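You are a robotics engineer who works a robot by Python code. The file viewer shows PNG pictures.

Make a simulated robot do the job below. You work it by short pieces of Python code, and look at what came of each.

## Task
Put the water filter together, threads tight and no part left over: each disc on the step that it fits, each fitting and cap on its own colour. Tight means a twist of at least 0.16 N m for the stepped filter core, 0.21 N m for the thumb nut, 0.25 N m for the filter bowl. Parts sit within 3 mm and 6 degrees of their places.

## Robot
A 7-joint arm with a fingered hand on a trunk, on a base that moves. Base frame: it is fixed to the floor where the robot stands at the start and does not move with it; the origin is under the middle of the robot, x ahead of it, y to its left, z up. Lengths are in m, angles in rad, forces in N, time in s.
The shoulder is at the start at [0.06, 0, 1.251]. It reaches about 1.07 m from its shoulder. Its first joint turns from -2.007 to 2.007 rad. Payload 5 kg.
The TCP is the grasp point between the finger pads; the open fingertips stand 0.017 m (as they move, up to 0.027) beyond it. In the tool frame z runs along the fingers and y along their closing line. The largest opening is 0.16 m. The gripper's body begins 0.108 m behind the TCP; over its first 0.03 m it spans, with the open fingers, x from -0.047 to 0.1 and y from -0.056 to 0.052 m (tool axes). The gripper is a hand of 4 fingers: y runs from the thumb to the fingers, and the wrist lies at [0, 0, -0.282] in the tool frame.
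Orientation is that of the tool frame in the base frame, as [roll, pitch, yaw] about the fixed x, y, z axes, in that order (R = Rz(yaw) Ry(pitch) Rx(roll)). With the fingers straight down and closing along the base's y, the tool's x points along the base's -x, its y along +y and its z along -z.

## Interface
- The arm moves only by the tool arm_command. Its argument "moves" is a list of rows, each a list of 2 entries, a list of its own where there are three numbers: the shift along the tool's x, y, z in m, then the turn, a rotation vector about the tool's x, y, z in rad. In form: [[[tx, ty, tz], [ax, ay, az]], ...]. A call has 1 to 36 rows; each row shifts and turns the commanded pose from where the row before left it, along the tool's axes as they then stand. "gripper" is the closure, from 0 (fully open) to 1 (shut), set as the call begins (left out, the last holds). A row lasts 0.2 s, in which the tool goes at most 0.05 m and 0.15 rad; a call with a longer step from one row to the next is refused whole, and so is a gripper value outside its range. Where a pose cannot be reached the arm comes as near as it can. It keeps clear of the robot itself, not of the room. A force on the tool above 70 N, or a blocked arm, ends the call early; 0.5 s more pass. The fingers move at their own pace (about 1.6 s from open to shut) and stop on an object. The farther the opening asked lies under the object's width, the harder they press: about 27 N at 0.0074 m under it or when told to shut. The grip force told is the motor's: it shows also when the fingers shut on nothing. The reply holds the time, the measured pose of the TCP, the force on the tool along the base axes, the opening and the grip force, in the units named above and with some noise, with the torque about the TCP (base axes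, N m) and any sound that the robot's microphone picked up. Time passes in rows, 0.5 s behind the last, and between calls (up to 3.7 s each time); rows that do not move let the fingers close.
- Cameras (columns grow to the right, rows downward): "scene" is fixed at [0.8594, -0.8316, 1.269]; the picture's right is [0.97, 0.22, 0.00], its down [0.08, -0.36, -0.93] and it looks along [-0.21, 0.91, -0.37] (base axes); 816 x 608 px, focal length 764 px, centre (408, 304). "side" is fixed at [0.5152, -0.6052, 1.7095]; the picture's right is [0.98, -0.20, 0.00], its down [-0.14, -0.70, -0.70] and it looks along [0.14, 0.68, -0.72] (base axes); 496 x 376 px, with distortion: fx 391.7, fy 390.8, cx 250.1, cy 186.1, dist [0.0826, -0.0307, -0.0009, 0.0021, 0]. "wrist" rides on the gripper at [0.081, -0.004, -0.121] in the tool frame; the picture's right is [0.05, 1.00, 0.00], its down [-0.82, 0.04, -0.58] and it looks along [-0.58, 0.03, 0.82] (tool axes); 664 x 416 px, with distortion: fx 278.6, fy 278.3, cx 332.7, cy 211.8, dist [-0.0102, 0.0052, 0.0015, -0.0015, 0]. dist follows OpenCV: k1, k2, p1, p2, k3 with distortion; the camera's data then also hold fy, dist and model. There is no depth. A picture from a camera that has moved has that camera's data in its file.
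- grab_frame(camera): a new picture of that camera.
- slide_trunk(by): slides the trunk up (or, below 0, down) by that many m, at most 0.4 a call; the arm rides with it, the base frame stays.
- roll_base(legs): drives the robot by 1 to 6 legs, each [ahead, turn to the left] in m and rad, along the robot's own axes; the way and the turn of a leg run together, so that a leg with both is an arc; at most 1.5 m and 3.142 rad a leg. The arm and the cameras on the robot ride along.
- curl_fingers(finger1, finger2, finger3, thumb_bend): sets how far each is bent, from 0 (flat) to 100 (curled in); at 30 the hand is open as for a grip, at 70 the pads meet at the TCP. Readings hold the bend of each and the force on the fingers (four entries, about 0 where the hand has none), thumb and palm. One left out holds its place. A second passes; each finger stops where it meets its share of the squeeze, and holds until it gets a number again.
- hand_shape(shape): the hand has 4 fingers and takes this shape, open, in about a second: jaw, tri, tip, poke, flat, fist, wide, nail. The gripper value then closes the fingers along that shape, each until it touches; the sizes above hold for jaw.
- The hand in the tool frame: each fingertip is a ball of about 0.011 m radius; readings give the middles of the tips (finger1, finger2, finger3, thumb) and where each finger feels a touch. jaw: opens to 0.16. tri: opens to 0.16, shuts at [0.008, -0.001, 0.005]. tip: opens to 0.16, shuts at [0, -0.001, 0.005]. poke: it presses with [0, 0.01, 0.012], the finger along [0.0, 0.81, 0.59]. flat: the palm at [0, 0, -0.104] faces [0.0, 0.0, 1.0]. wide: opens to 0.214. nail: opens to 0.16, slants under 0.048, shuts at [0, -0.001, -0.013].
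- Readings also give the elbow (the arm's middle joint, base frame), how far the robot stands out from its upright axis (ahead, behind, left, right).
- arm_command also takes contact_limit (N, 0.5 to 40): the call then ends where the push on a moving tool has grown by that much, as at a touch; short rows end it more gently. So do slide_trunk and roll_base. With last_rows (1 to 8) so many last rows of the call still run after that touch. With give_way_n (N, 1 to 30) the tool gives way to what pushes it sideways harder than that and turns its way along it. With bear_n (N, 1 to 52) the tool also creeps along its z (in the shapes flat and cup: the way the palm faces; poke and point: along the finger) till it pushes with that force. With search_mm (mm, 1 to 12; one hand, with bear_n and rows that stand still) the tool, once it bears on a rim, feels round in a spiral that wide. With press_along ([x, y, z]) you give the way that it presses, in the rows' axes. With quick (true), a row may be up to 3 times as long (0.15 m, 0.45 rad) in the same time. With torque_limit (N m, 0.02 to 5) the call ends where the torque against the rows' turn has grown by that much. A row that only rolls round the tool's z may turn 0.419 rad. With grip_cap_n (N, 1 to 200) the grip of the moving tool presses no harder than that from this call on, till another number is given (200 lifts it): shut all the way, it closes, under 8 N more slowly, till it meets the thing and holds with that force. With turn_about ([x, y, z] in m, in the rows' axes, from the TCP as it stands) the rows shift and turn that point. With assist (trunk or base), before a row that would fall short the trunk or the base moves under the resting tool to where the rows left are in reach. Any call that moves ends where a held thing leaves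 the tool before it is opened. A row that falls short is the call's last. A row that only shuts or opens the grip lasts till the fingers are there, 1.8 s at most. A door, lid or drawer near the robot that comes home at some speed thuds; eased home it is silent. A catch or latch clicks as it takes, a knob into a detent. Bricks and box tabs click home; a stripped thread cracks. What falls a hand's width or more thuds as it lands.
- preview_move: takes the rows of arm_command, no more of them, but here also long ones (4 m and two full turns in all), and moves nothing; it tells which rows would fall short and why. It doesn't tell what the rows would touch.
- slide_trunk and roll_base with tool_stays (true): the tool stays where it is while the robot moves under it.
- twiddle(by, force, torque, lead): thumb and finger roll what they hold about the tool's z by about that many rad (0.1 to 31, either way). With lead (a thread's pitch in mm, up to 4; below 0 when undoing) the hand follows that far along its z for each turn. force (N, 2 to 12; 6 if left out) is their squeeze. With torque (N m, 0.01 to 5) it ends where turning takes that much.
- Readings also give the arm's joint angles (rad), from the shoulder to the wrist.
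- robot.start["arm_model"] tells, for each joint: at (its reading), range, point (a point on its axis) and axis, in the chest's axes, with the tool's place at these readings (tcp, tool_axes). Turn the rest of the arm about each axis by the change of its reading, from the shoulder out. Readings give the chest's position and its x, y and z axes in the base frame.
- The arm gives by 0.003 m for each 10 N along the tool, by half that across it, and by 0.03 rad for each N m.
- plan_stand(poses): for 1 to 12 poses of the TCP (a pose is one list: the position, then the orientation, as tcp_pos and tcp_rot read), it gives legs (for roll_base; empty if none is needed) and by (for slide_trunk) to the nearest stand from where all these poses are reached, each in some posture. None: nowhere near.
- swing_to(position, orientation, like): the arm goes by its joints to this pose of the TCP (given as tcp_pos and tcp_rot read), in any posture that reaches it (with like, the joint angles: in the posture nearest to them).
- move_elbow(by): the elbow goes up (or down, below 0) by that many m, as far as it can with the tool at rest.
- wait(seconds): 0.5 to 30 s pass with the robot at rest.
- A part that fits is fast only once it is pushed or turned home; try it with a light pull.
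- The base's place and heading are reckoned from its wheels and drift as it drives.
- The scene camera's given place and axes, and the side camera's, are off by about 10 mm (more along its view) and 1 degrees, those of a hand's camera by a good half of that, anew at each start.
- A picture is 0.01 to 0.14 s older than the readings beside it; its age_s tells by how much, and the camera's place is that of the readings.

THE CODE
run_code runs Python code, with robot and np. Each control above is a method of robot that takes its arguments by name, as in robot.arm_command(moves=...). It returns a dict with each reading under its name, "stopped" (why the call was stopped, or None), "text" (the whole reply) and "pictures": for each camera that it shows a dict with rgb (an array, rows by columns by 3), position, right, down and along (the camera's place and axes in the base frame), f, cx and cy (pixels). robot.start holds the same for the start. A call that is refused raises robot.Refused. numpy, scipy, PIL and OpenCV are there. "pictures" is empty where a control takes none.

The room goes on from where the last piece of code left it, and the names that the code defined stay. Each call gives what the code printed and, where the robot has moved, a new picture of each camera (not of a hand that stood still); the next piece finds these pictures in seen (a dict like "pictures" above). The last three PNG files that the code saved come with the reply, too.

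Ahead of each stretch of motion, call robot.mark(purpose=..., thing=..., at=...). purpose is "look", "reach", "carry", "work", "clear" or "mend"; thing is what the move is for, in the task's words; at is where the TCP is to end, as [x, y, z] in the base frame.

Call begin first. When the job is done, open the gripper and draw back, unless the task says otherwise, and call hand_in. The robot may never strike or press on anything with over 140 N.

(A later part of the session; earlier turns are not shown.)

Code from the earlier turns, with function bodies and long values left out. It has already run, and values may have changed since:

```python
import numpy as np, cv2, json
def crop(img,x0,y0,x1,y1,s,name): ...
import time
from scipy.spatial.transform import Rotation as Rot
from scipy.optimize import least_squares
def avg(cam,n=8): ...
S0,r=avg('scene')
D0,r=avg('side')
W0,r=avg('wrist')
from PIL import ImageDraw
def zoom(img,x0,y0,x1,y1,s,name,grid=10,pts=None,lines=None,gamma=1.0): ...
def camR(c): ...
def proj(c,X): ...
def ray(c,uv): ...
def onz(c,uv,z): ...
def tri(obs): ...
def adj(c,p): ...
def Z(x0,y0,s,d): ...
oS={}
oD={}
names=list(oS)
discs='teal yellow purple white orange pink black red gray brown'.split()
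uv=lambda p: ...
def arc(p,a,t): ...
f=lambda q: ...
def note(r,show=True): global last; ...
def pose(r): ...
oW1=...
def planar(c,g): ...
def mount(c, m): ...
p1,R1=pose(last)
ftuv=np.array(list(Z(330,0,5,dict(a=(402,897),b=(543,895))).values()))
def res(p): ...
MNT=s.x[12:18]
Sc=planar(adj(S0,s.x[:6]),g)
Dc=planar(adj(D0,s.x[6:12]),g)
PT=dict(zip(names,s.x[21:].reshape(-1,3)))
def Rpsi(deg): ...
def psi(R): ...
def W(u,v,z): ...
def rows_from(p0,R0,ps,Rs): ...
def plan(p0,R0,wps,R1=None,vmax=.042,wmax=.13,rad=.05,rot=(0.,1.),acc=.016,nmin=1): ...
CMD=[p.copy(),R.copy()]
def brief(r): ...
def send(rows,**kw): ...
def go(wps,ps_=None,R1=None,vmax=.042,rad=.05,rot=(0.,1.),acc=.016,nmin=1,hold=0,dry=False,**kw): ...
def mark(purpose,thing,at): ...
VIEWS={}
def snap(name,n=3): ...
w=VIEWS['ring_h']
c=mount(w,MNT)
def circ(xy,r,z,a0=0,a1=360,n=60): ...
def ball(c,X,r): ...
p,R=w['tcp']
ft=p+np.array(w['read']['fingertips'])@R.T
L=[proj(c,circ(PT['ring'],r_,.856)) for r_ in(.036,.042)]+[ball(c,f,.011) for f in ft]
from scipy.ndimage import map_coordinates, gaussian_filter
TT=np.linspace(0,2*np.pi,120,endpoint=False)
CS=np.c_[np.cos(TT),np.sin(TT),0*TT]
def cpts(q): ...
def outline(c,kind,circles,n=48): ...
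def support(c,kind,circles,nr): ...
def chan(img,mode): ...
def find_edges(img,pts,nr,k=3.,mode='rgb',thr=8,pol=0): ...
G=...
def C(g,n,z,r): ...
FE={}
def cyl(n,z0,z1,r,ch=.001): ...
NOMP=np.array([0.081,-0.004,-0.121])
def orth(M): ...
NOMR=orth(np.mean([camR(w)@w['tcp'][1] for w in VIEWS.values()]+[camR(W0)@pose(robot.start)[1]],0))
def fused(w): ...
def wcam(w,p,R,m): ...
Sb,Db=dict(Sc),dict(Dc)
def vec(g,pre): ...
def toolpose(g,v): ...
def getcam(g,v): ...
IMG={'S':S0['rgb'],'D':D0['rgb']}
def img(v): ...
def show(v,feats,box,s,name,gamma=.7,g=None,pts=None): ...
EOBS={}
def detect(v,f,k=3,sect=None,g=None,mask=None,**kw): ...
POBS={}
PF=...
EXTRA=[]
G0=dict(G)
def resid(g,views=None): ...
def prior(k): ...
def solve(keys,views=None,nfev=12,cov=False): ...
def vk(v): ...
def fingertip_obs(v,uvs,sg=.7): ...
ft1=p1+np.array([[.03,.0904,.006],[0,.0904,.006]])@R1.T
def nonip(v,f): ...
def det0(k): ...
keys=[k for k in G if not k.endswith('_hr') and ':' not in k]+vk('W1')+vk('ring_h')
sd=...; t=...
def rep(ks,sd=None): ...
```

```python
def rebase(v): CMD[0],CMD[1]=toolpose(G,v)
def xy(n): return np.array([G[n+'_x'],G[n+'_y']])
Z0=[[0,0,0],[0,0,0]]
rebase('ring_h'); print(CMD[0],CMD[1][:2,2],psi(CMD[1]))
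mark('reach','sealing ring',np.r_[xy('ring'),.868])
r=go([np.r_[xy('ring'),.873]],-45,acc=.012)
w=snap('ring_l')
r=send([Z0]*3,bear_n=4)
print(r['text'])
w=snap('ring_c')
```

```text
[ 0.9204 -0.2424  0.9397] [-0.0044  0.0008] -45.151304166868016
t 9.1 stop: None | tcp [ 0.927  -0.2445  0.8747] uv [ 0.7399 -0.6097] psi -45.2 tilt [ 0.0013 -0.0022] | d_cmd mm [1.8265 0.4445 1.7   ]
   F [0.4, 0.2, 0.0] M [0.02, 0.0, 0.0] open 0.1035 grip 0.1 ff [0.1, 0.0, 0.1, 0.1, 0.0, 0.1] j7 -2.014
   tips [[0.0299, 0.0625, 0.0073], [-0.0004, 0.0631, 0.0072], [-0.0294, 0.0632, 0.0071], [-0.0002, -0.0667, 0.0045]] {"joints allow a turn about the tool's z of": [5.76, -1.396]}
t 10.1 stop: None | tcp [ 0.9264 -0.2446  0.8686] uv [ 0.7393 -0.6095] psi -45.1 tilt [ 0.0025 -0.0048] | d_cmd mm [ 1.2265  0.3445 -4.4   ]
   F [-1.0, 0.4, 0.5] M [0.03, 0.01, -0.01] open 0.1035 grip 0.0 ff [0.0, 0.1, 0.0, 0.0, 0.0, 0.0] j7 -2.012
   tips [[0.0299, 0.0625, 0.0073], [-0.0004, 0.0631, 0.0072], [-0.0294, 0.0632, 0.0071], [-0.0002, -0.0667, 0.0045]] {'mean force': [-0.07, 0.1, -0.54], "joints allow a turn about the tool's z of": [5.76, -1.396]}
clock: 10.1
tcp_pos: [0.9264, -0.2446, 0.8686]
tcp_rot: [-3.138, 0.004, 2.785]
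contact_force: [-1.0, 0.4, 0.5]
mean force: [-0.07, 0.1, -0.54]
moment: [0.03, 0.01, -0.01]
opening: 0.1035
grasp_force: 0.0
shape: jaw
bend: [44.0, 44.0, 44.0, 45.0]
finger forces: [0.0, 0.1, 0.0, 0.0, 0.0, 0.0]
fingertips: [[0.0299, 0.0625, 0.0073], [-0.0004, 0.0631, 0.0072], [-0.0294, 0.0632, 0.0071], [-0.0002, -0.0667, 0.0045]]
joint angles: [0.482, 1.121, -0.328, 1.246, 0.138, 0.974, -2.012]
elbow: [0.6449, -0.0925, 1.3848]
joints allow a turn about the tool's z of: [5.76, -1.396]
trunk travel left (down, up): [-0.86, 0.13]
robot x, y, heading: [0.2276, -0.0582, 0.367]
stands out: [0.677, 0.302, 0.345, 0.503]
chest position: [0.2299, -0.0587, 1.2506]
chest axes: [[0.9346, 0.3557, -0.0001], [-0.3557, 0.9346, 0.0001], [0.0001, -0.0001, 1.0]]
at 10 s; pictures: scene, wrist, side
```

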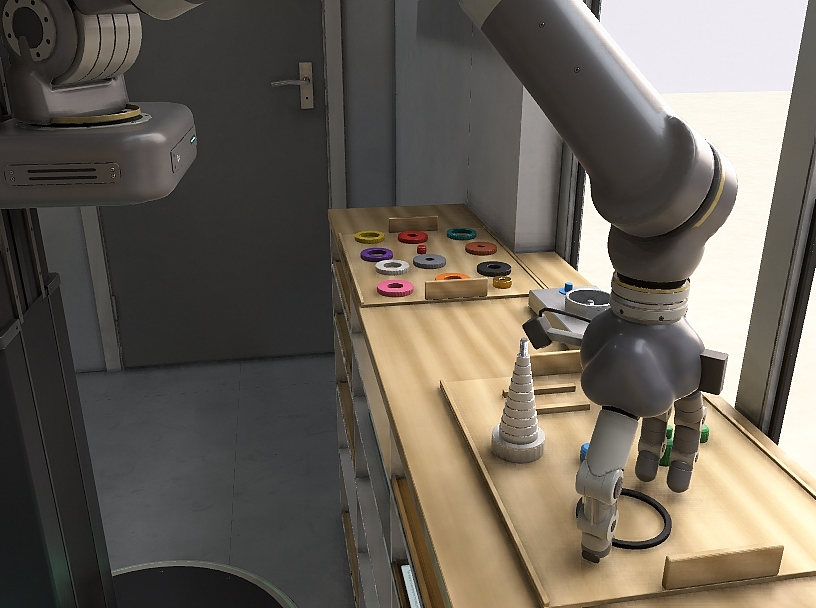

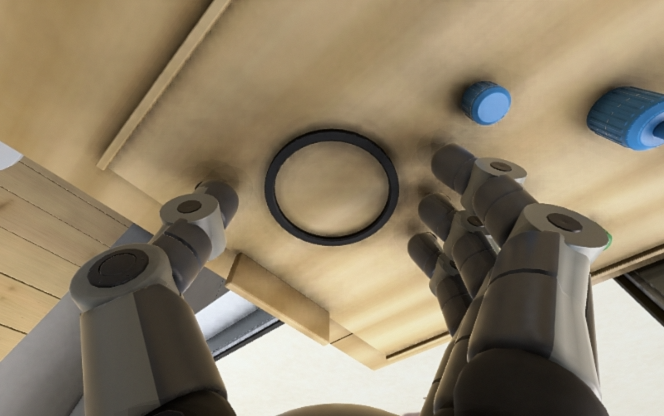

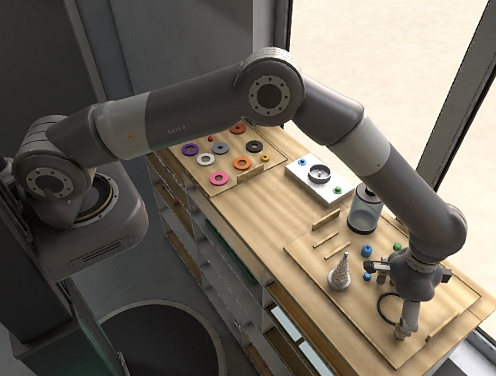

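```python
def quick(v,feats,ks=(6,3,1.5),keys=None):
    for k in ks:
        for f in feats:
            if isinstance(f,tuple): detect(v,f[0],k,*f[1:])
            else: detect(v,f,k)
        ex=EXTRA[:]; EXTRA[:]=[]
        try: o=solve(vk(v)+(keys or []),views=[v],nfev=8)
        finally: EXTRA[:]=ex
    return o
for v in('ring_l','ring_c'): print(quick(v,['ring_o','ring_i','bcap'])[:2],vec(G,v+':')*1e3)
def allkeys(): return [k for k in G if not k.endswith('_hr') and ':' not in k and k not in FIX]+[k for v in VIEWS if any(o[0]==v for o in EOBS) for k in vk(v)]
FIX=set('bnip gnip core_sr bowl_sk knob_r knob_H vent_r col_ri port_R nut_r rcap_r'.split())
cst,n,sd=solve(allkeys(),nfev=6); print(cst,n)
rep(['zt','zh','ring_x','ring_y','ring_ro','ring_ri','ring_h']+['m%d'%i for i in range(6)],sd)
for v in('ring_h','ring_l','ring_c'): p,R=toolpose(G,v); print(v,p,R[:2,2],vec(G,v+':')*1e3, VIEWS[v]['tcp'][0], VIEWS[v]['position']-R@NOMP)
print(R.T@(np.r_[xy('ring'),G['zt']]-p))
show('ring_c',['ring_o','ring_i','bcap','bfit'],(180,60,664,300),3,'a.png')
```

```text
(np.float64(10.279106001006545), 149) [-0.2078 -0.5373  0.2474 -0.4512  0.0213 -0.0645]
(np.float64(15.426014457978393), 149) [-0.7227 -0.4071  1.8034 -0.1443  0.1474 -0.3831]
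252.65863112969575 2181
zt=849.1(1.1), zh=869.9(1.2), ring_x=925.9(0.8), ring_y=-244.7(0.6), ring_ro=41.1(0.1), ring_ri=35.5(0.1), ring_h=3.5(0.2), m0=0.1(0.6), m1=-3.7(0.6), m2=-12.4(0.9), m3=0.5(1.7), m4=1.7(1.9), m5=-0.7(2.3)
ring_h [ 0.9207 -0.2422  0.9392] [-0.0042  0.0009] [ 0.2819  0.1553  0.0384  0.4793 -0.1724  0.2621] [ 0.9207 -0.2417  0.9387] [ 0.9202 -0.2429  0.9396]
ring_l [ 0.9256 -0.2445  0.8736] [ 0.0013 -0.0032] [ 0.1457 -0.2506 -0.4557 -0.3015  0.0619 -0.1868] [ 0.927  -0.2445  0.8747] [ 0.9238 -0.2441  0.8734]
ring_c [ 0.9259 -0.2447  0.8689] [ 0.0026 -0.0043] [-0.3752 -0.12    1.093   0.0946  0.3538 -0.4192] [ 0.9264 -0.2446  0.8686] [ 0.9261 -0.2445  0.867 ]
[0.     0.     0.0198]
at 10 s; pictures: a.png
```

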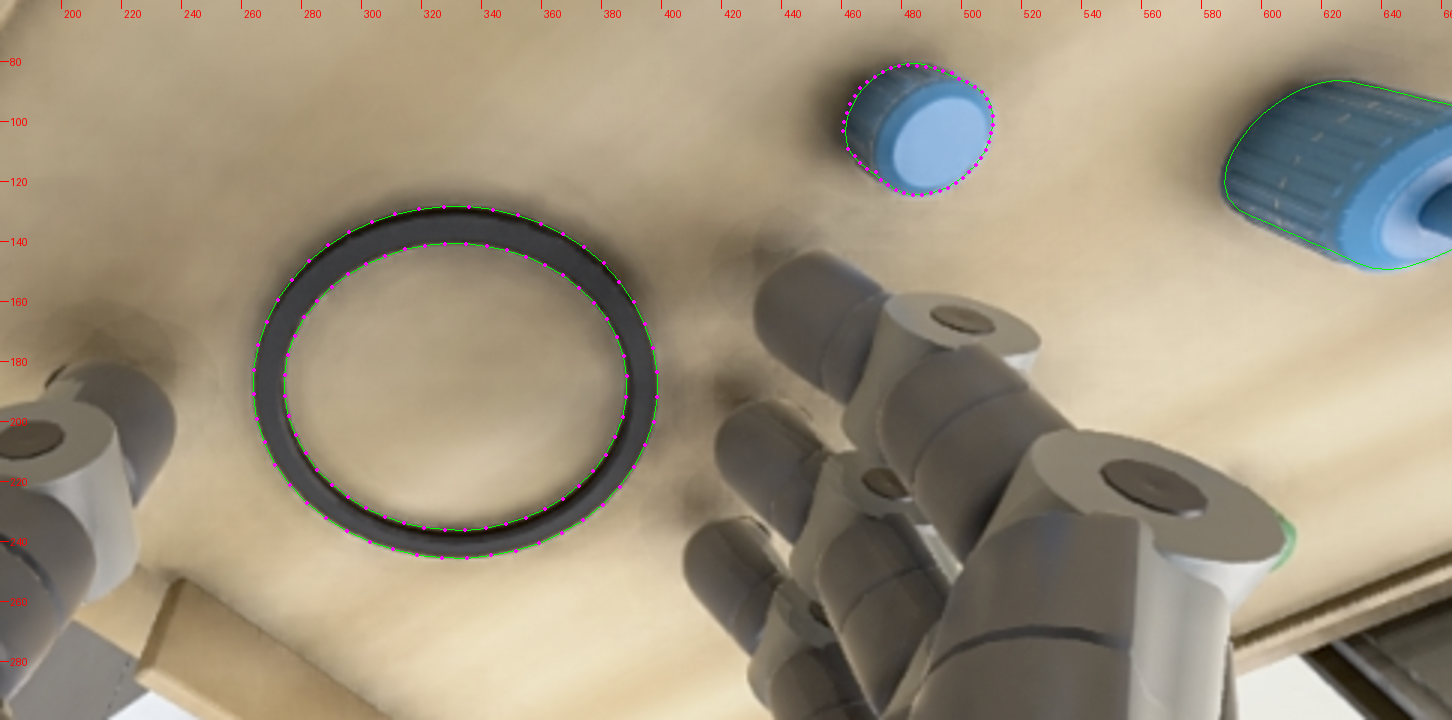

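```python
r=send([Z0]*4,bear_n=4)
w=snap('ring_t')
r=send([Z0]*6,bear_n=4,gripper=1.0,grip_cap_n=7)
print(r['text'])
w=snap('ring_g')
```

```text
t 11.3 stop: None | tcp [ 0.9261 -0.2461  0.8637] uv [ 0.7384 -0.6107] psi -45.0 tilt [0.0048 0.0042] | d_cmd mm [-0.3 -1.5 -4.9]
   F [0.4, 0.4, 2.2] M [0.21, -0.04, -0.03] open 0.1042 grip 0.1 ff [2.2, 1.2, 0.2, 0.0, 0.1, 0.0] j7 -2.019
   tips [[0.03, 0.063, 0.0064], [0.0, 0.0632, 0.0053], [-0.0294, 0.0632, 0.0071], [0.0008, -0.0652, 0.0051]] {'mean force': [-0.08, -0.22, 1.57], 'touch': [[0.0312, 0.0661, 0.0186], [0.0021, 0.0659, 0.0177], None, None], "joints allow a turn about the tool's z of": [5.76, -1.396]}
t 13.0 stop: None | tcp [ 0.9286 -0.2432  0.8638] uv [ 0.7419 -0.6091] psi -45.1 tilt [0.005  0.0105] | d_cmd mm [2.5 2.9 0.1]
   F [1.3, 1.9, 3.7] M [0.22, -0.08, -0.05] open 0.0851 grip 0.1 ff [1.5, 1.6, 1.4, 0.0, 0.1, 0.0] j7 -2.021
   tips [[0.0299, 0.047, 0.0059], [0.0005, 0.0479, 0.006], [-0.0296, 0.0473, 0.0062], [-0.0002, -0.0635, 0.0048]] {'mean force': [0.38, 1.28, 4.08], 'touch': [[0.0332, 0.048, 0.0184], [0.0029, 0.0471, 0.018], [-0.0268, 0.0471, 0.0187], None], "joints allow a turn about the tool's z of": [5.76, -1.396]}
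clock: 13.0
tcp_pos: [0.9286, -0.2432, 0.8638]
tcp_rot: [3.13, 0.001, 2.786]
contact_force: [1.3, 1.9, 3.7]
mean force: [0.38, 1.28, 4.08]
moment: [0.22, -0.08, -0.05]
opening: 0.0851
grasp_force: 0.1
shape: jaw
bend: [52.0, 52.0, 52.0, 46.0]
finger forces: [1.5, 1.6, 1.4, 0.0, 0.1, 0.0]
fingertips: [[0.0299, 0.047, 0.0059], [0.0005, 0.0479, 0.006], [-0.0296, 0.0473, 0.0062], [-0.0002, -0.0635, 0.0048]]
touch: [[0.0332, 0.048, 0.0184], [0.0029, 0.0471, 0.018], [-0.0268, 0.0471, 0.0187], -]
joint angles: [0.494, 1.127, -0.316, 1.239, 0.145, 0.969, -2.021]
elbow: [0.646, -0.098, 1.381]
joints allow a turn about the tool's z of: [5.76, -1.396]
trunk travel left (down, up): [-0.86, 0.13]
robot x, y, heading: [0.2276, -0.0582, 0.367]
stands out: [0.675, 0.302, 0.345, 0.503]
chest position: [0.2296, -0.0584, 1.2506]
chest axes: [[0.9346, 0.3557, 0.0001], [-0.3557, 0.9346, -0.0002], [-0.0002, 0.0001, 1.0]]
at 13 s; pictures: scene, wrist, side
```

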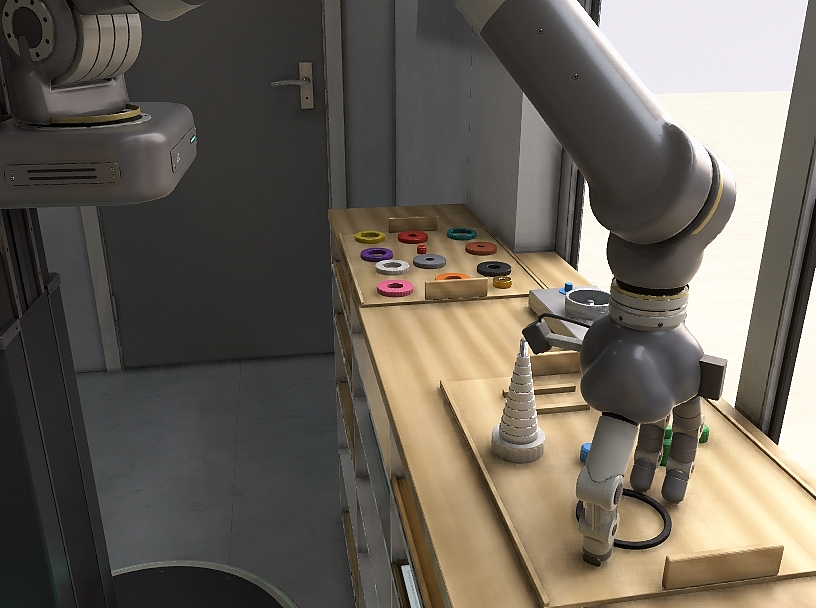

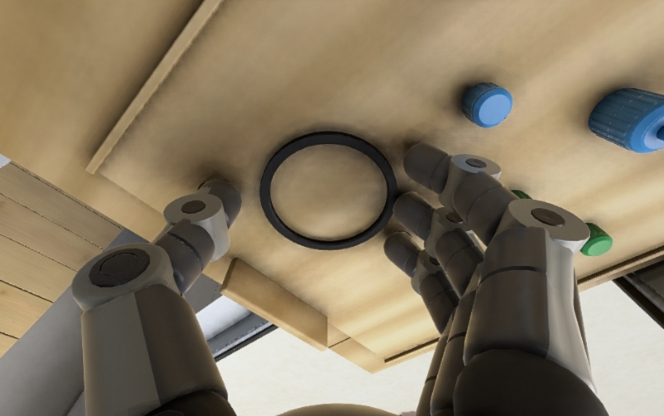

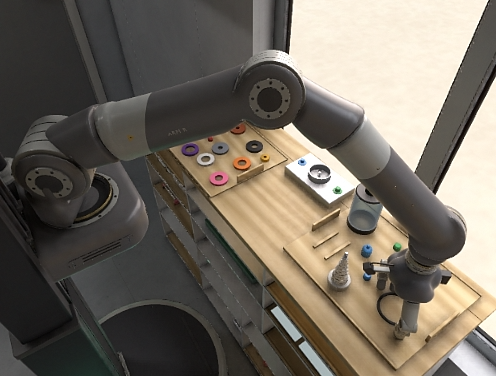

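```python
r=note(robot.wait(seconds=1.0))
w=snap('ring_g2')
zoom(w['rgb'],160,110,500,300,4,'a.png',grid=20,gamma=.6)
```

```text
clock: 14.0
tcp_pos: [0.9287, -0.2431, 0.8641]
tcp_rot: [3.132, 0.003, 2.786]
contact_force: [1.1, 2.5, 4.6]
mean force: [0.51, 1.87, 4.95]
moment: [0.18, -0.05, -0.06]
opening: 0.075
grasp_force: 0.1
shape: jaw
bend: [56.0, 56.0, 57.0, 46.0]
finger forces: [1.4, 2.4, 1.2, 0.1, 0.0, 0.1]
fingertips: [[0.0303, 0.0375, 0.0059], [0.0003, 0.0382, 0.0057], [-0.0301, 0.0361, 0.0055], [-0.0002, -0.0635, 0.0048]]
touch: [[0.0323, 0.037, 0.018], [0.0033, 0.0369, 0.0181], [-0.027, 0.035, 0.0192], -]
joint angles: [0.492, 1.127, -0.316, 1.239, 0.145, 0.969, -2.019]
elbow: [0.646, -0.098, 1.381]
trunk travel left (down, up): [-0.86, 0.13]
robot x, y, heading: [0.2276, -0.0582, 0.367]
stands out: [0.672, 0.302, 0.345, 0.503]
chest position: [0.2296, -0.0584, 1.2506]
chest axes: [[0.9346, 0.3557, 0.0001], [-0.3557, 0.9346, -0.0002], [-0.0002, 0.0002, 1.0]]
at 14 s; pictures: scene, wrist, side, a.png
```

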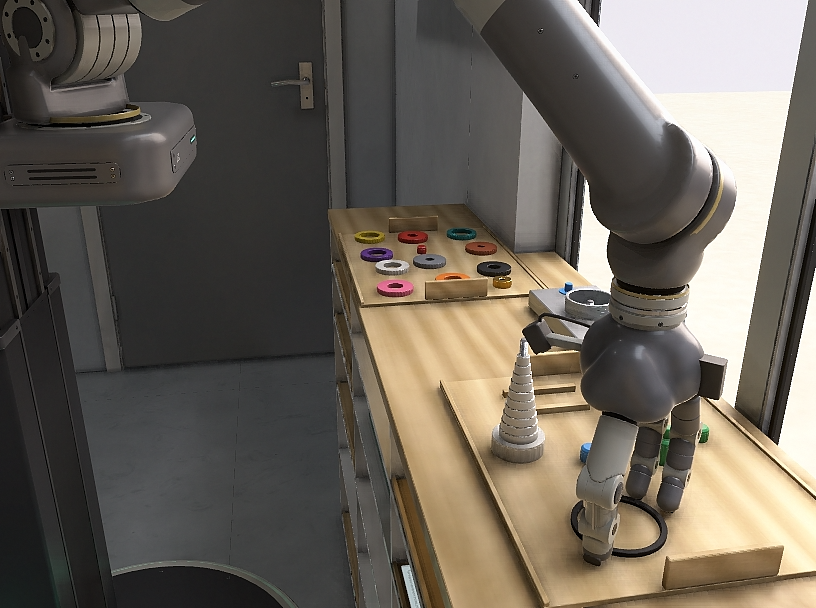

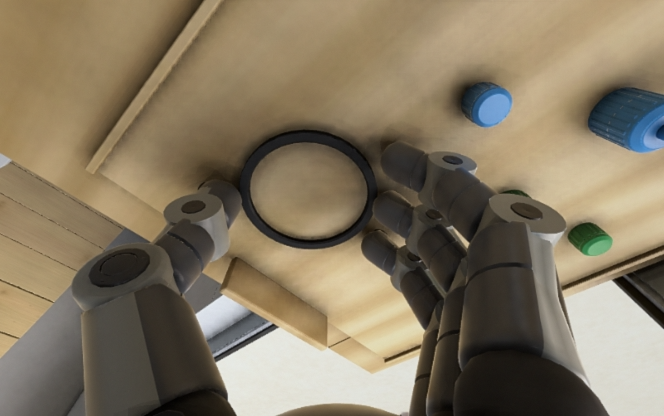

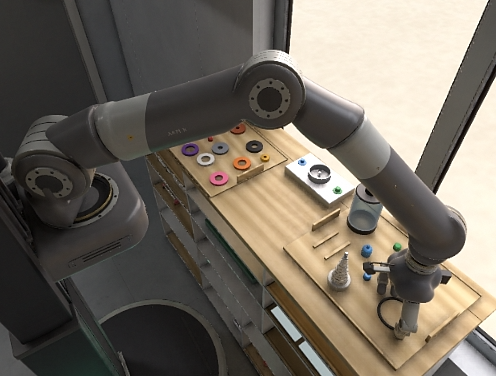

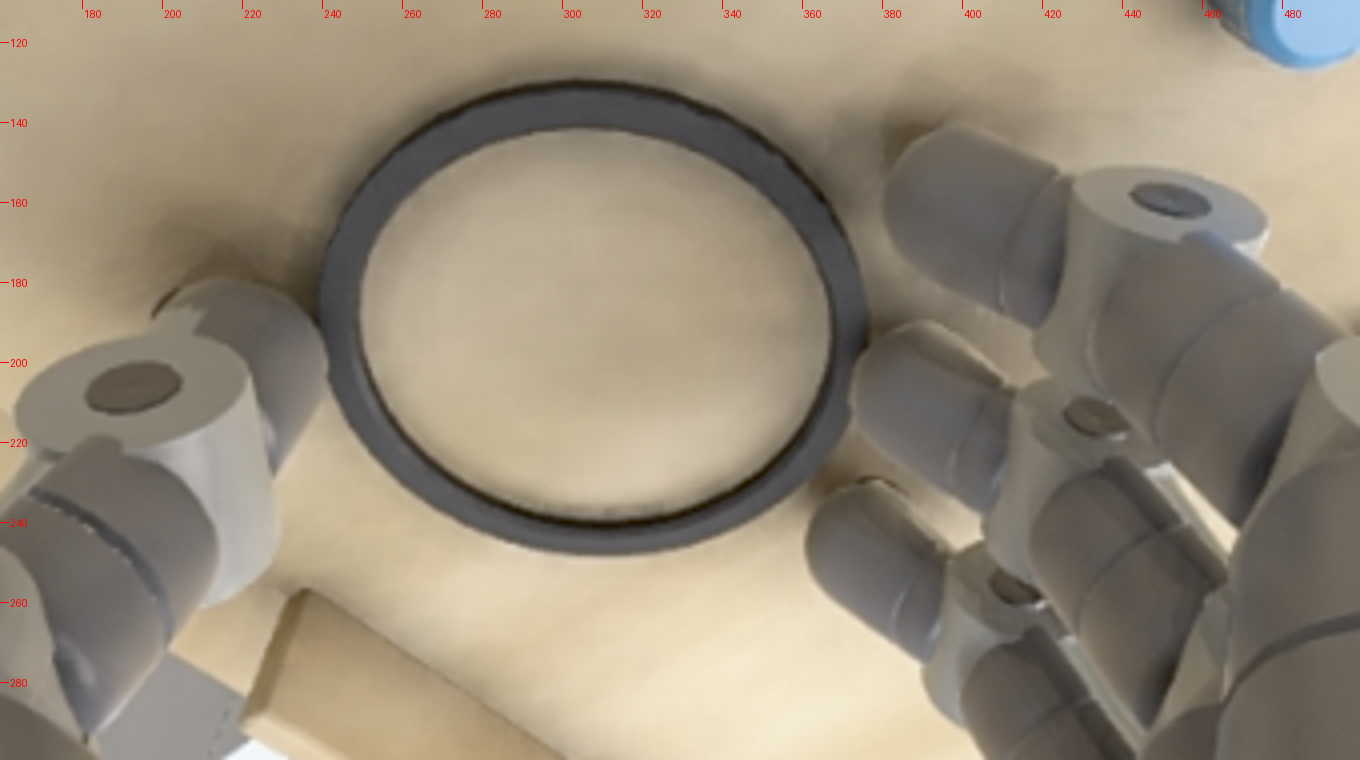

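```python
r=note(robot.wait(seconds=1.2))
w=snap('ring_g3')
zoom(w['rgb'],160,110,500,300,4,'a.png',grid=20,gamma=.6)
```

```text
clock: 15.5
tcp_pos: [0.9285, -0.2437, 0.8641]
tcp_rot: [3.136, 0.005, 2.788]
contact_force: [0.3, 0.7, 4.8]
mean force: [0.64, 1.49, 5.02]
moment: [0.14, -0.01, -0.05]
opening: 0.0655
grasp_force: 0.0
shape: jaw
bend: [64.0, 58.0, 64.0, 46.0]
finger forces: [2.3, 1.5, 1.2, 0.0, 0.3, 0.1]
fingertips: [[0.0298, 0.0235, 0.0059], [0.0006, 0.0346, 0.0062], [-0.0303, 0.0233, 0.0056], [-0.0002, -0.0635, 0.0048]]
touch: [[0.0321, 0.0214, 0.0168], [0.0034, 0.0334, 0.018], [-0.0258, 0.0202, 0.0174], [-0.001, -0.0551, 0.0132]]
joint angles: [0.49, 1.127, -0.318, 1.241, 0.143, 0.967, -2.018]
elbow: [0.6491, -0.0968, 1.3813]
trunk travel left (down, up): [-0.86, 0.13]
robot x, y, heading: [0.2276, -0.0582, 0.367]
stands out: [0.666, 0.302, 0.345, 0.503]
chest position: [0.2296, -0.0584, 1.2506]
chest axes: [[0.9346, 0.3556, 0.0001], [-0.3556, 0.9346, -0.0002], [-0.0002, 0.0001, 1.0]]
at 16 s; pictures: scene, wrist, side, a.png
```

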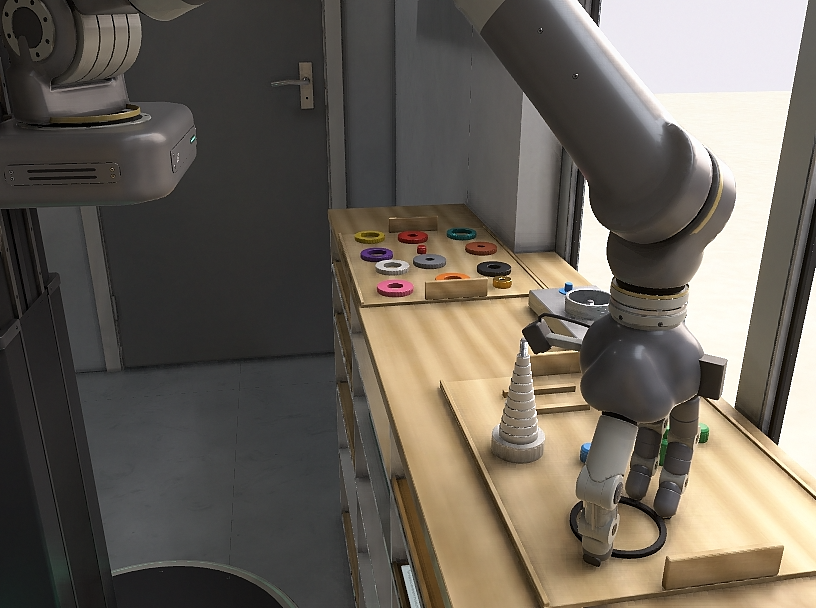

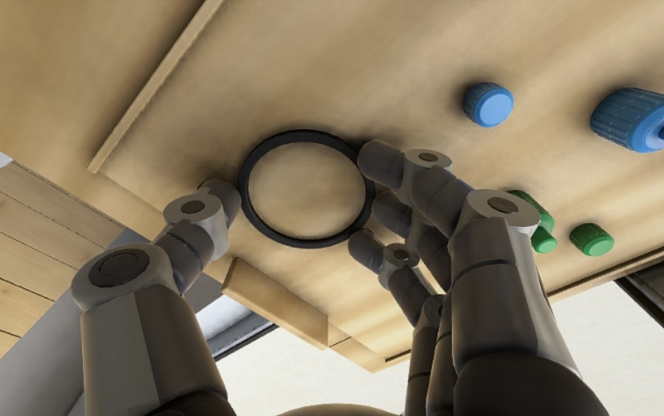

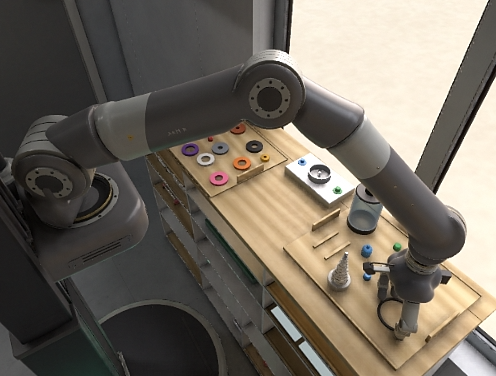

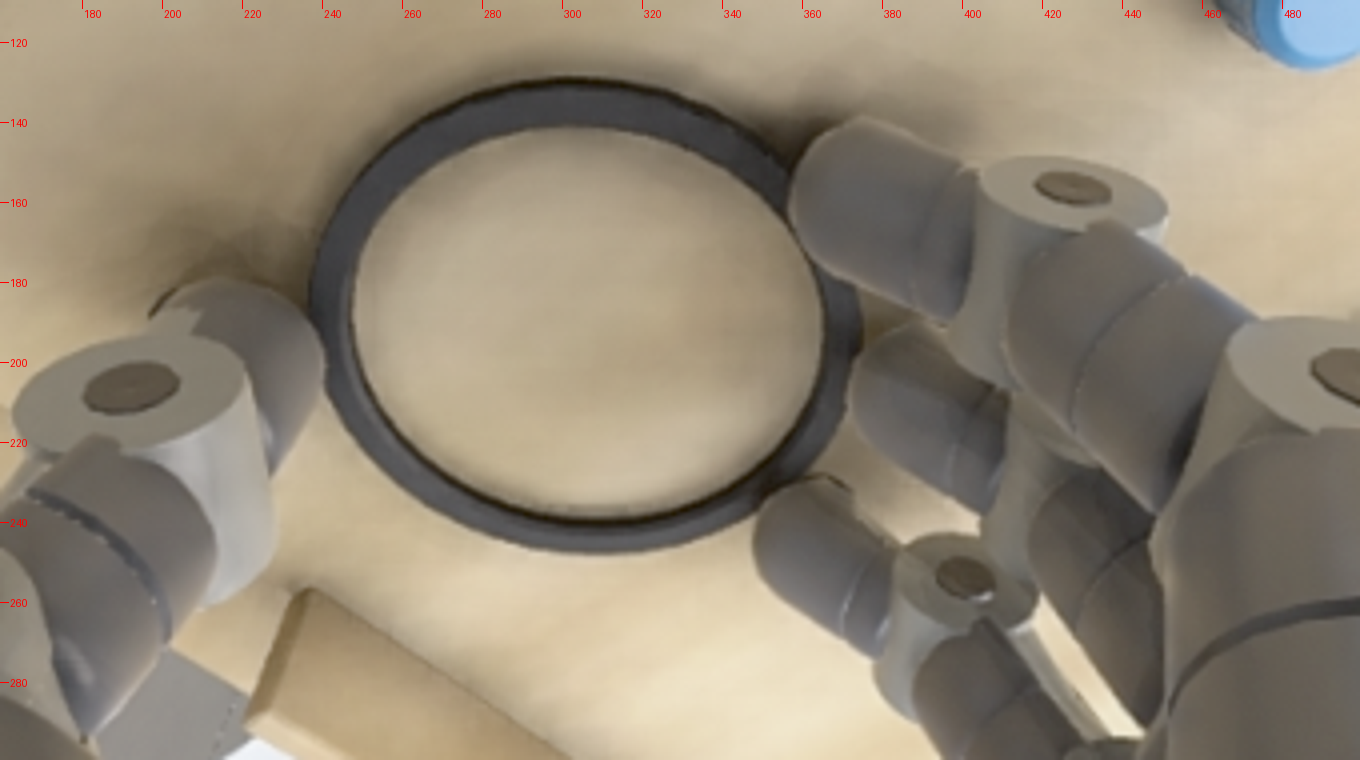

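```python
r=note(robot.wait(seconds=1.0))
w=snap('ring_g4')
zoom(w['rgb'],160,110,500,300,4,'a.png',grid=20,gamma=.6)
```

```text
clock: 16.5
tcp_pos: [0.9272, -0.2442, 0.8646]
tcp_rot: [3.14, 0.005, 2.785]
contact_force: [-0.2, -0.6, 5.0]
mean force: [0.07, 0.43, 5.1]
moment: [-0.01, -0.02, 0.03]
opening: 0.0627
grasp_force: 4.6
shape: jaw
bend: [64.0, 59.0, 64.0, 47.0]
finger forces: [1.5, 2.3, 1.4, 0.1, 4.1, 0.0]
fingertips: [[0.0302, 0.0213, 0.0054], [-0.0004, 0.033, 0.0064], [-0.0295, 0.0229, 0.006], [-0.0005, -0.0607, 0.0042]]
touch: [[0.0258, 0.0181, 0.0132], [0.0025, 0.0316, 0.0171], [-0.0271, 0.0183, 0.0139], [-0.0004, -0.0548, 0.0134]]
joint angles: [0.487, 1.127, -0.321, 1.239, 0.141, 0.969, -2.012]
elbow: [0.647, -0.095, 1.3826]
trunk travel left (down, up): [-0.86, 0.13]
robot x, y, heading: [0.2276, -0.0582, 0.367]
stands out: [0.666, 0.302, 0.345, 0.503]
chest position: [0.2296, -0.0586, 1.2506]
chest axes: [[0.9347, 0.3556, 0.0002], [-0.3556, 0.9347, 0.0], [-0.0002, 0.0, 1.0]]
at 17 s; pictures: scene, wrist, side, a.png
```

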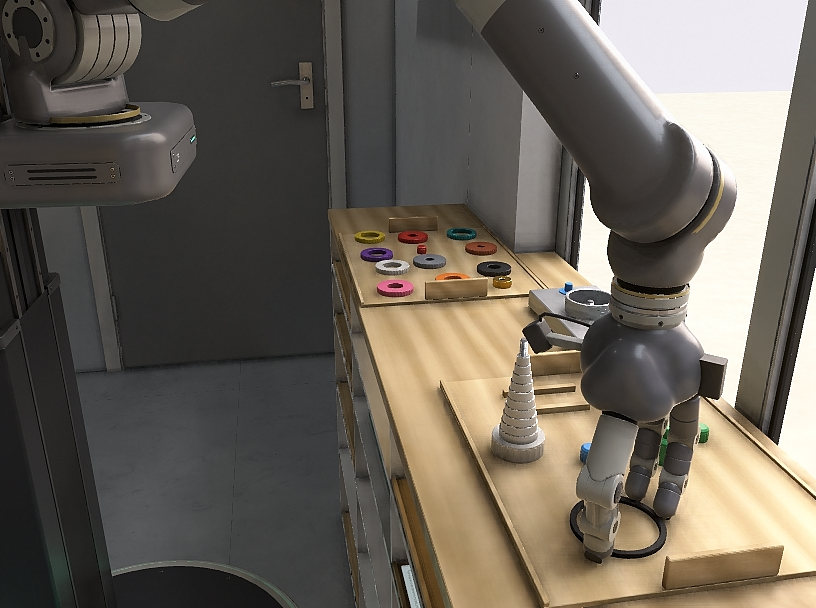

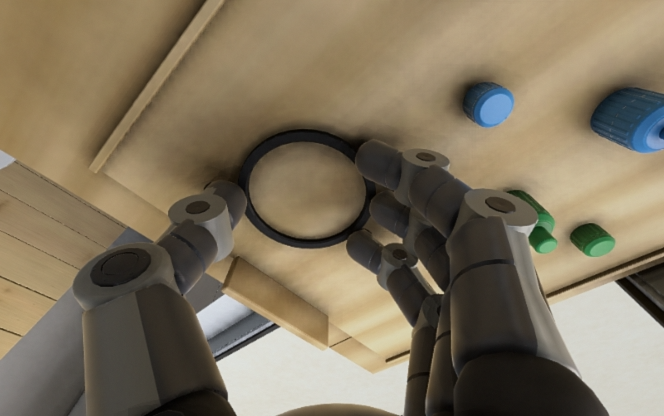

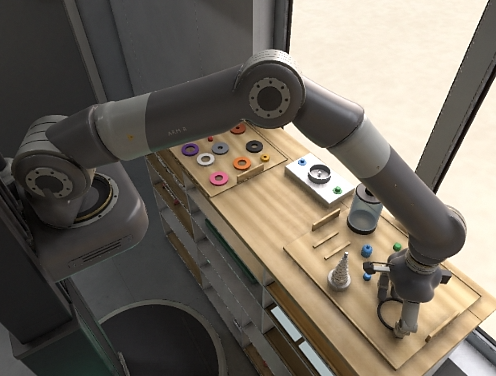

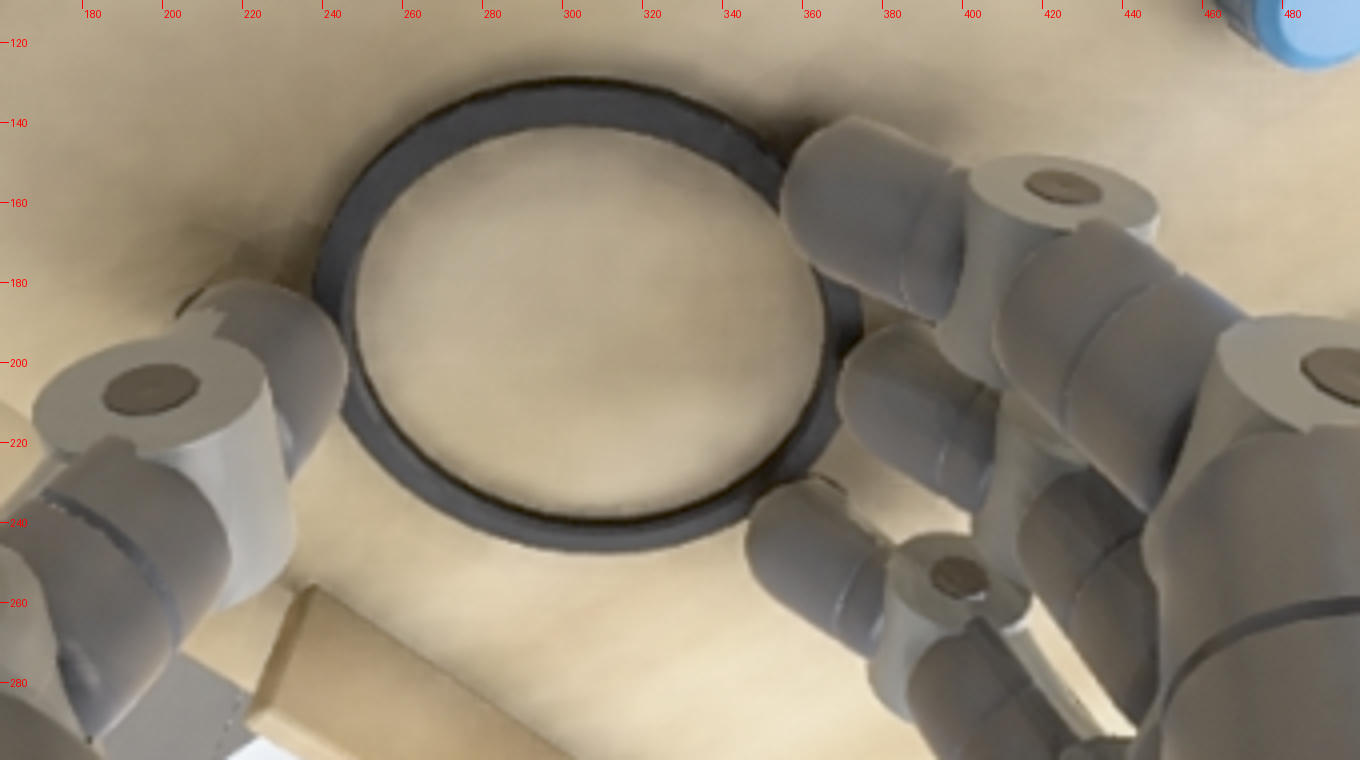

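```python
CMD[0],CMD[1]=fused(VIEWS['ring_g4'])
mark('carry','sealing ring',np.r_[xy('stud'),.89])
r=send([[[0,0,-.003],[0,0,0]],[[0,0,-.004],[0,0,0]],[[0,0,-.008],[0,0,0]]])
print(r['text'])
w=snap('ring_u')
zoom(w['rgb'],160,110,500,300,4,'a.png',grid=20,gamma=.6)
```

```text
t 17.8 stop: stopped in row 3: the held thing left the tool; the commanded pose is now the measured one | tcp [ 0.9259 -0.2449  0.8753] uv [ 0.7387 -0.6096] psi -45.0 tilt [0.0034 0.0005] | d_cmd mm [-0.7124 -0.627  -4.22  ]
   F [0.7, -0.4, -0.6] M [-0.04, -0.02, 0.02] open 0.0415 grip 0.1 ff [0.0, 0.1, 0.0, 0.0, 0.0, 0.1] j7 -2.016
   tips [[0.0301, 0.016, 0.0063], [-0.0006, 0.0257, 0.0064], [-0.0297, 0.0139, 0.0066], [-0.0003, -0.0465, 0.0039]] {"joints allow a turn about the tool's z of": [5.76, -1.396], 'stopped in row 3': 'the held thing left the tool; the commanded pose is now the measured one'}
clock: 17.8
tcp_pos: [0.9259, -0.2449, 0.8753]
tcp_rot: [3.14, 0.003, 2.787]
contact_force: [0.7, -0.4, -0.6]
moment: [-0.04, -0.02, 0.02]
opening: 0.0415
grasp_force: 0.1
shape: jaw
bend: [68.0, 63.0, 68.0, 53.0]
finger forces: [0.0, 0.1, 0.0, 0.0, 0.0, 0.1]
fingertips: [[0.0301, 0.016, 0.0063], [-0.0006, 0.0257, 0.0064], [-0.0297, 0.0139, 0.0066], [-0.0003, -0.0465, 0.0039]]
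joint angles: [0.485, 1.105, -0.323, 1.253, 0.129, 0.983, -2.016]
elbow: [0.645, -0.0934, 1.3895]
joints allow a turn about the tool's z of: [5.76, -1.396]
trunk travel left (down, up): [-0.86, 0.13]
robot x, y, heading: [0.2276, -0.0582, 0.367]
stands out: [0.66, 0.302, 0.345, 0.499]
chest position: [0.2299, -0.0586, 1.2506]
chest axes: [[0.9346, 0.3557, 0.0], [-0.3557, 0.9346, 0.0001], [0.0, -0.0001, 1.0]]
stopped in row 3: the held thing left the tool; the commanded pose is now the measured one
at 19 s; pictures: scene, wrist, side, a.png
```

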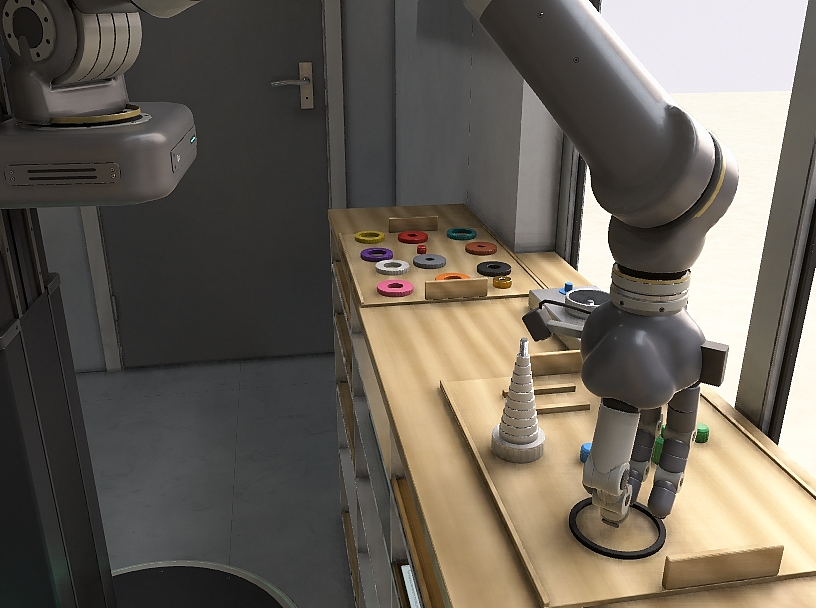

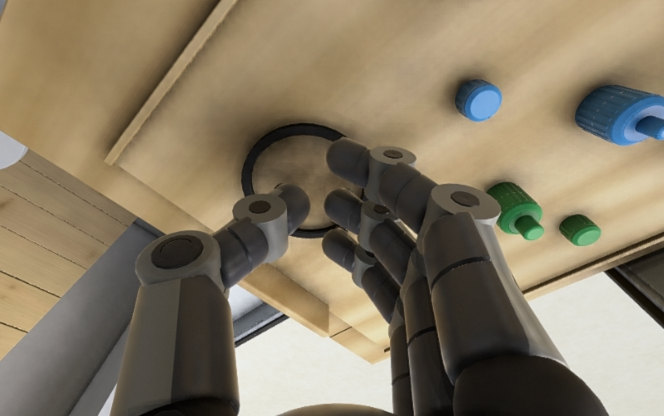

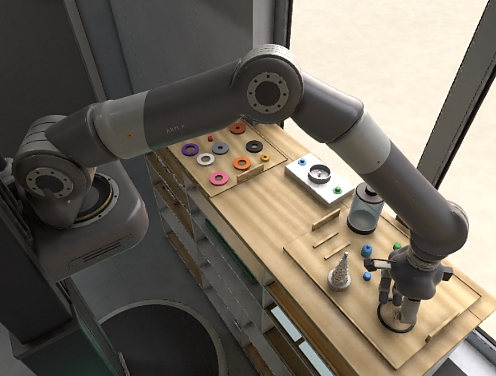

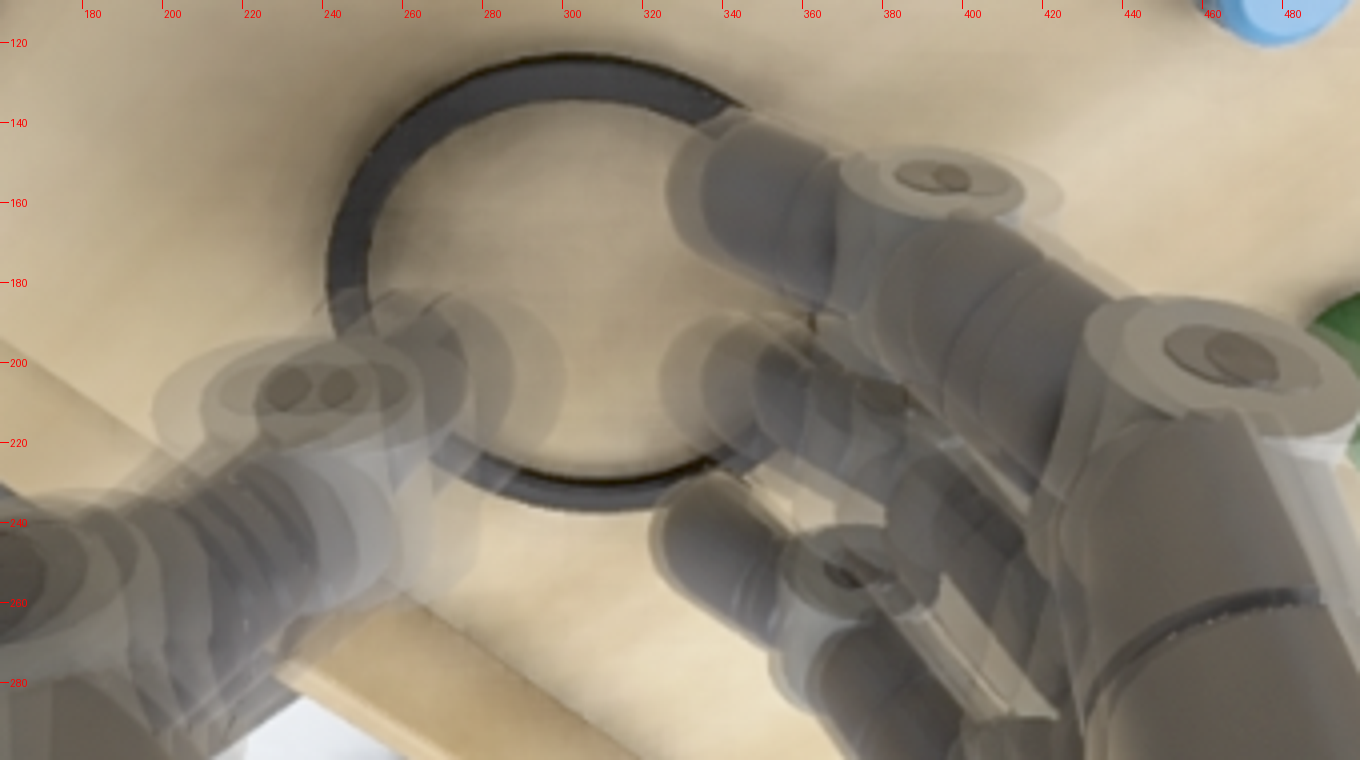

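```python
# tray height felt by the fingertips; the ring has moved, so give it new parameters
EXTRA.append(lambda g:(g['zt']-.8472)/.0004)
G['ring2_x'],G['ring2_y']=xy('ring')+CMD[1][:2,1]*-.012
G0.update(ring2_x=G['ring2_x'],ring2_y=G['ring2_y'])
FE['ring2_o']=('hull',lambda g:[C(g,'ring2',g['zt']+h,g['ring_ro']) for h in(0,g['ring_h'])],dict(mode='rgb',pol=1))
FE['ring2_i']=('hole',lambda g:[C(g,'ring2',g['zt']+h,g['ring_ri']) for h in(0,g['ring_h'])],dict(mode='rgb',pol=-1))
for v in('ring_t',): quick(v,['ring_o','ring_i','bcap'])
cst,n,sd=solve(allkeys(),nfev=6); print(cst,n)
v='ring_u'; quick(v,['bcap',('gcap',),('gfit',[(150,400)]),('bfit',[(60,290)]),('ring2_o',[(190,300),(70,110)]),('ring2_i',[(190,300),(70,110)])],keys=['ring2_x','ring2_y'])
cst,n,sd=solve(allkeys(),nfev=6); print(cst,n)
rep(['zt','zh','ring_x','ring_y','ring2_x','ring2_y','ring_ro','ring_ri','ring_h']+['m%d'%i for i in range(6)],sd)
show(v,['ring2_o','ring2_i','bcap','bfit','gcap','gfit'],(180,60,664,300),3,'a.png')
rebase('ring_u'); print(CMD[0],uv(np.r_[xy('ring2'),0]))
PS=-78
pin=np.r_[xy('ring2'),0]-Rpsi(PS)[:,1]*(G['ring_ro']+G['ring_ri'])/2; pin[2]=.925
mark('mend','sealing ring',np.r_[pin[:2],.85])
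r=go([np.r_[CMD[0][:2],.915],pin],PS,rot=(.2,1))
r=note(robot.hand_shape(shape='nail'))
```

```text
262.5968863583344 2333
290.36264883885315 2531
zt=847.4(0.4), zh=868.1(0.7), ring_x=926.7(0.6), ring_y=-244.9(0.5), ring2_x=921.2(0.6), ring2_y=-258.9(0.6), ring_ro=41.3(0.1), ring_ri=35.6(0.1), ring_h=3.5(0.1), m0=0.6(0.5), m1=-4.0(0.5), m2=-11.6(0.5), m3=0.3(1.4), m4=0.6(1.7), m5=-0.3(2.2)
[ 0.9258 -0.2444  0.8758] [[ 0.7286 -0.6203  0.    ]]
t 21.4 stop: None | tcp [ 0.8921 -0.2819  0.9248] uv [ 0.6925 -0.629 ] psi -78.1 tilt [ 0.0037 -0.0023] | d_cmd mm [ 1.7053 -0.0342 -0.2   ]
   F [-0.6, 0.1, 0.9] M [0.03, -0.03, -0.01] open 0.0 grip 7.4 ff [0.2, 0.1, 0.1, 0.0, 0.0, 0.1] j7 -1.606
   tips [[0.0302, 0.0036, 0.0053], [-0.0003, 0.0077, 0.0067], [-0.0296, 0.0031, 0.0052], [0.0004, -0.0102, 0.0041]] {"joints allow a turn about the tool's z of": [5.411, -2.094]}
clock: 22.3
tcp_pos: [0.8924, -0.2815, 0.9248]
tcp_rot: [3.141, 0.005, 2.21]
contact_force: [-0.2, 0.8, 0.1]
moment: [-0.01, -0.04, 0.0]
opening: 0.1603
grasp_force: 0.0
shape: nail
bend: [5.0, 32.0, 6.0, 31.0]
finger forces: [0.0, 0.1, 0.0, 0.0, 0.0, 0.0]
fingertips: [[0.0293, 0.1203, -0.0099], [0.0008, 0.0853, 0.0091], [-0.0297, 0.12, -0.0118], [-0.0001, -0.0851, 0.0086]]
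joint angles: [0.457, 1.0, -0.459, 1.375, 0.23, 1.023, -1.606]
elbow: [0.6283, -0.0872, 1.4314]
trunk travel left (down, up): [-0.86, 0.13]
robot x, y, heading: [0.2276, -0.0582, 0.367]
stands out: [0.68, 0.302, 0.345, 0.502]
chest position: [0.2299, -0.0586, 1.2506]
chest axes: [[0.9346, 0.3557, -0.0001], [-0.3557, 0.9346, 0.0001], [0.0001, -0.0001, 1.0]]
at 22 s; pictures: scene, wrist, side, a.png
```

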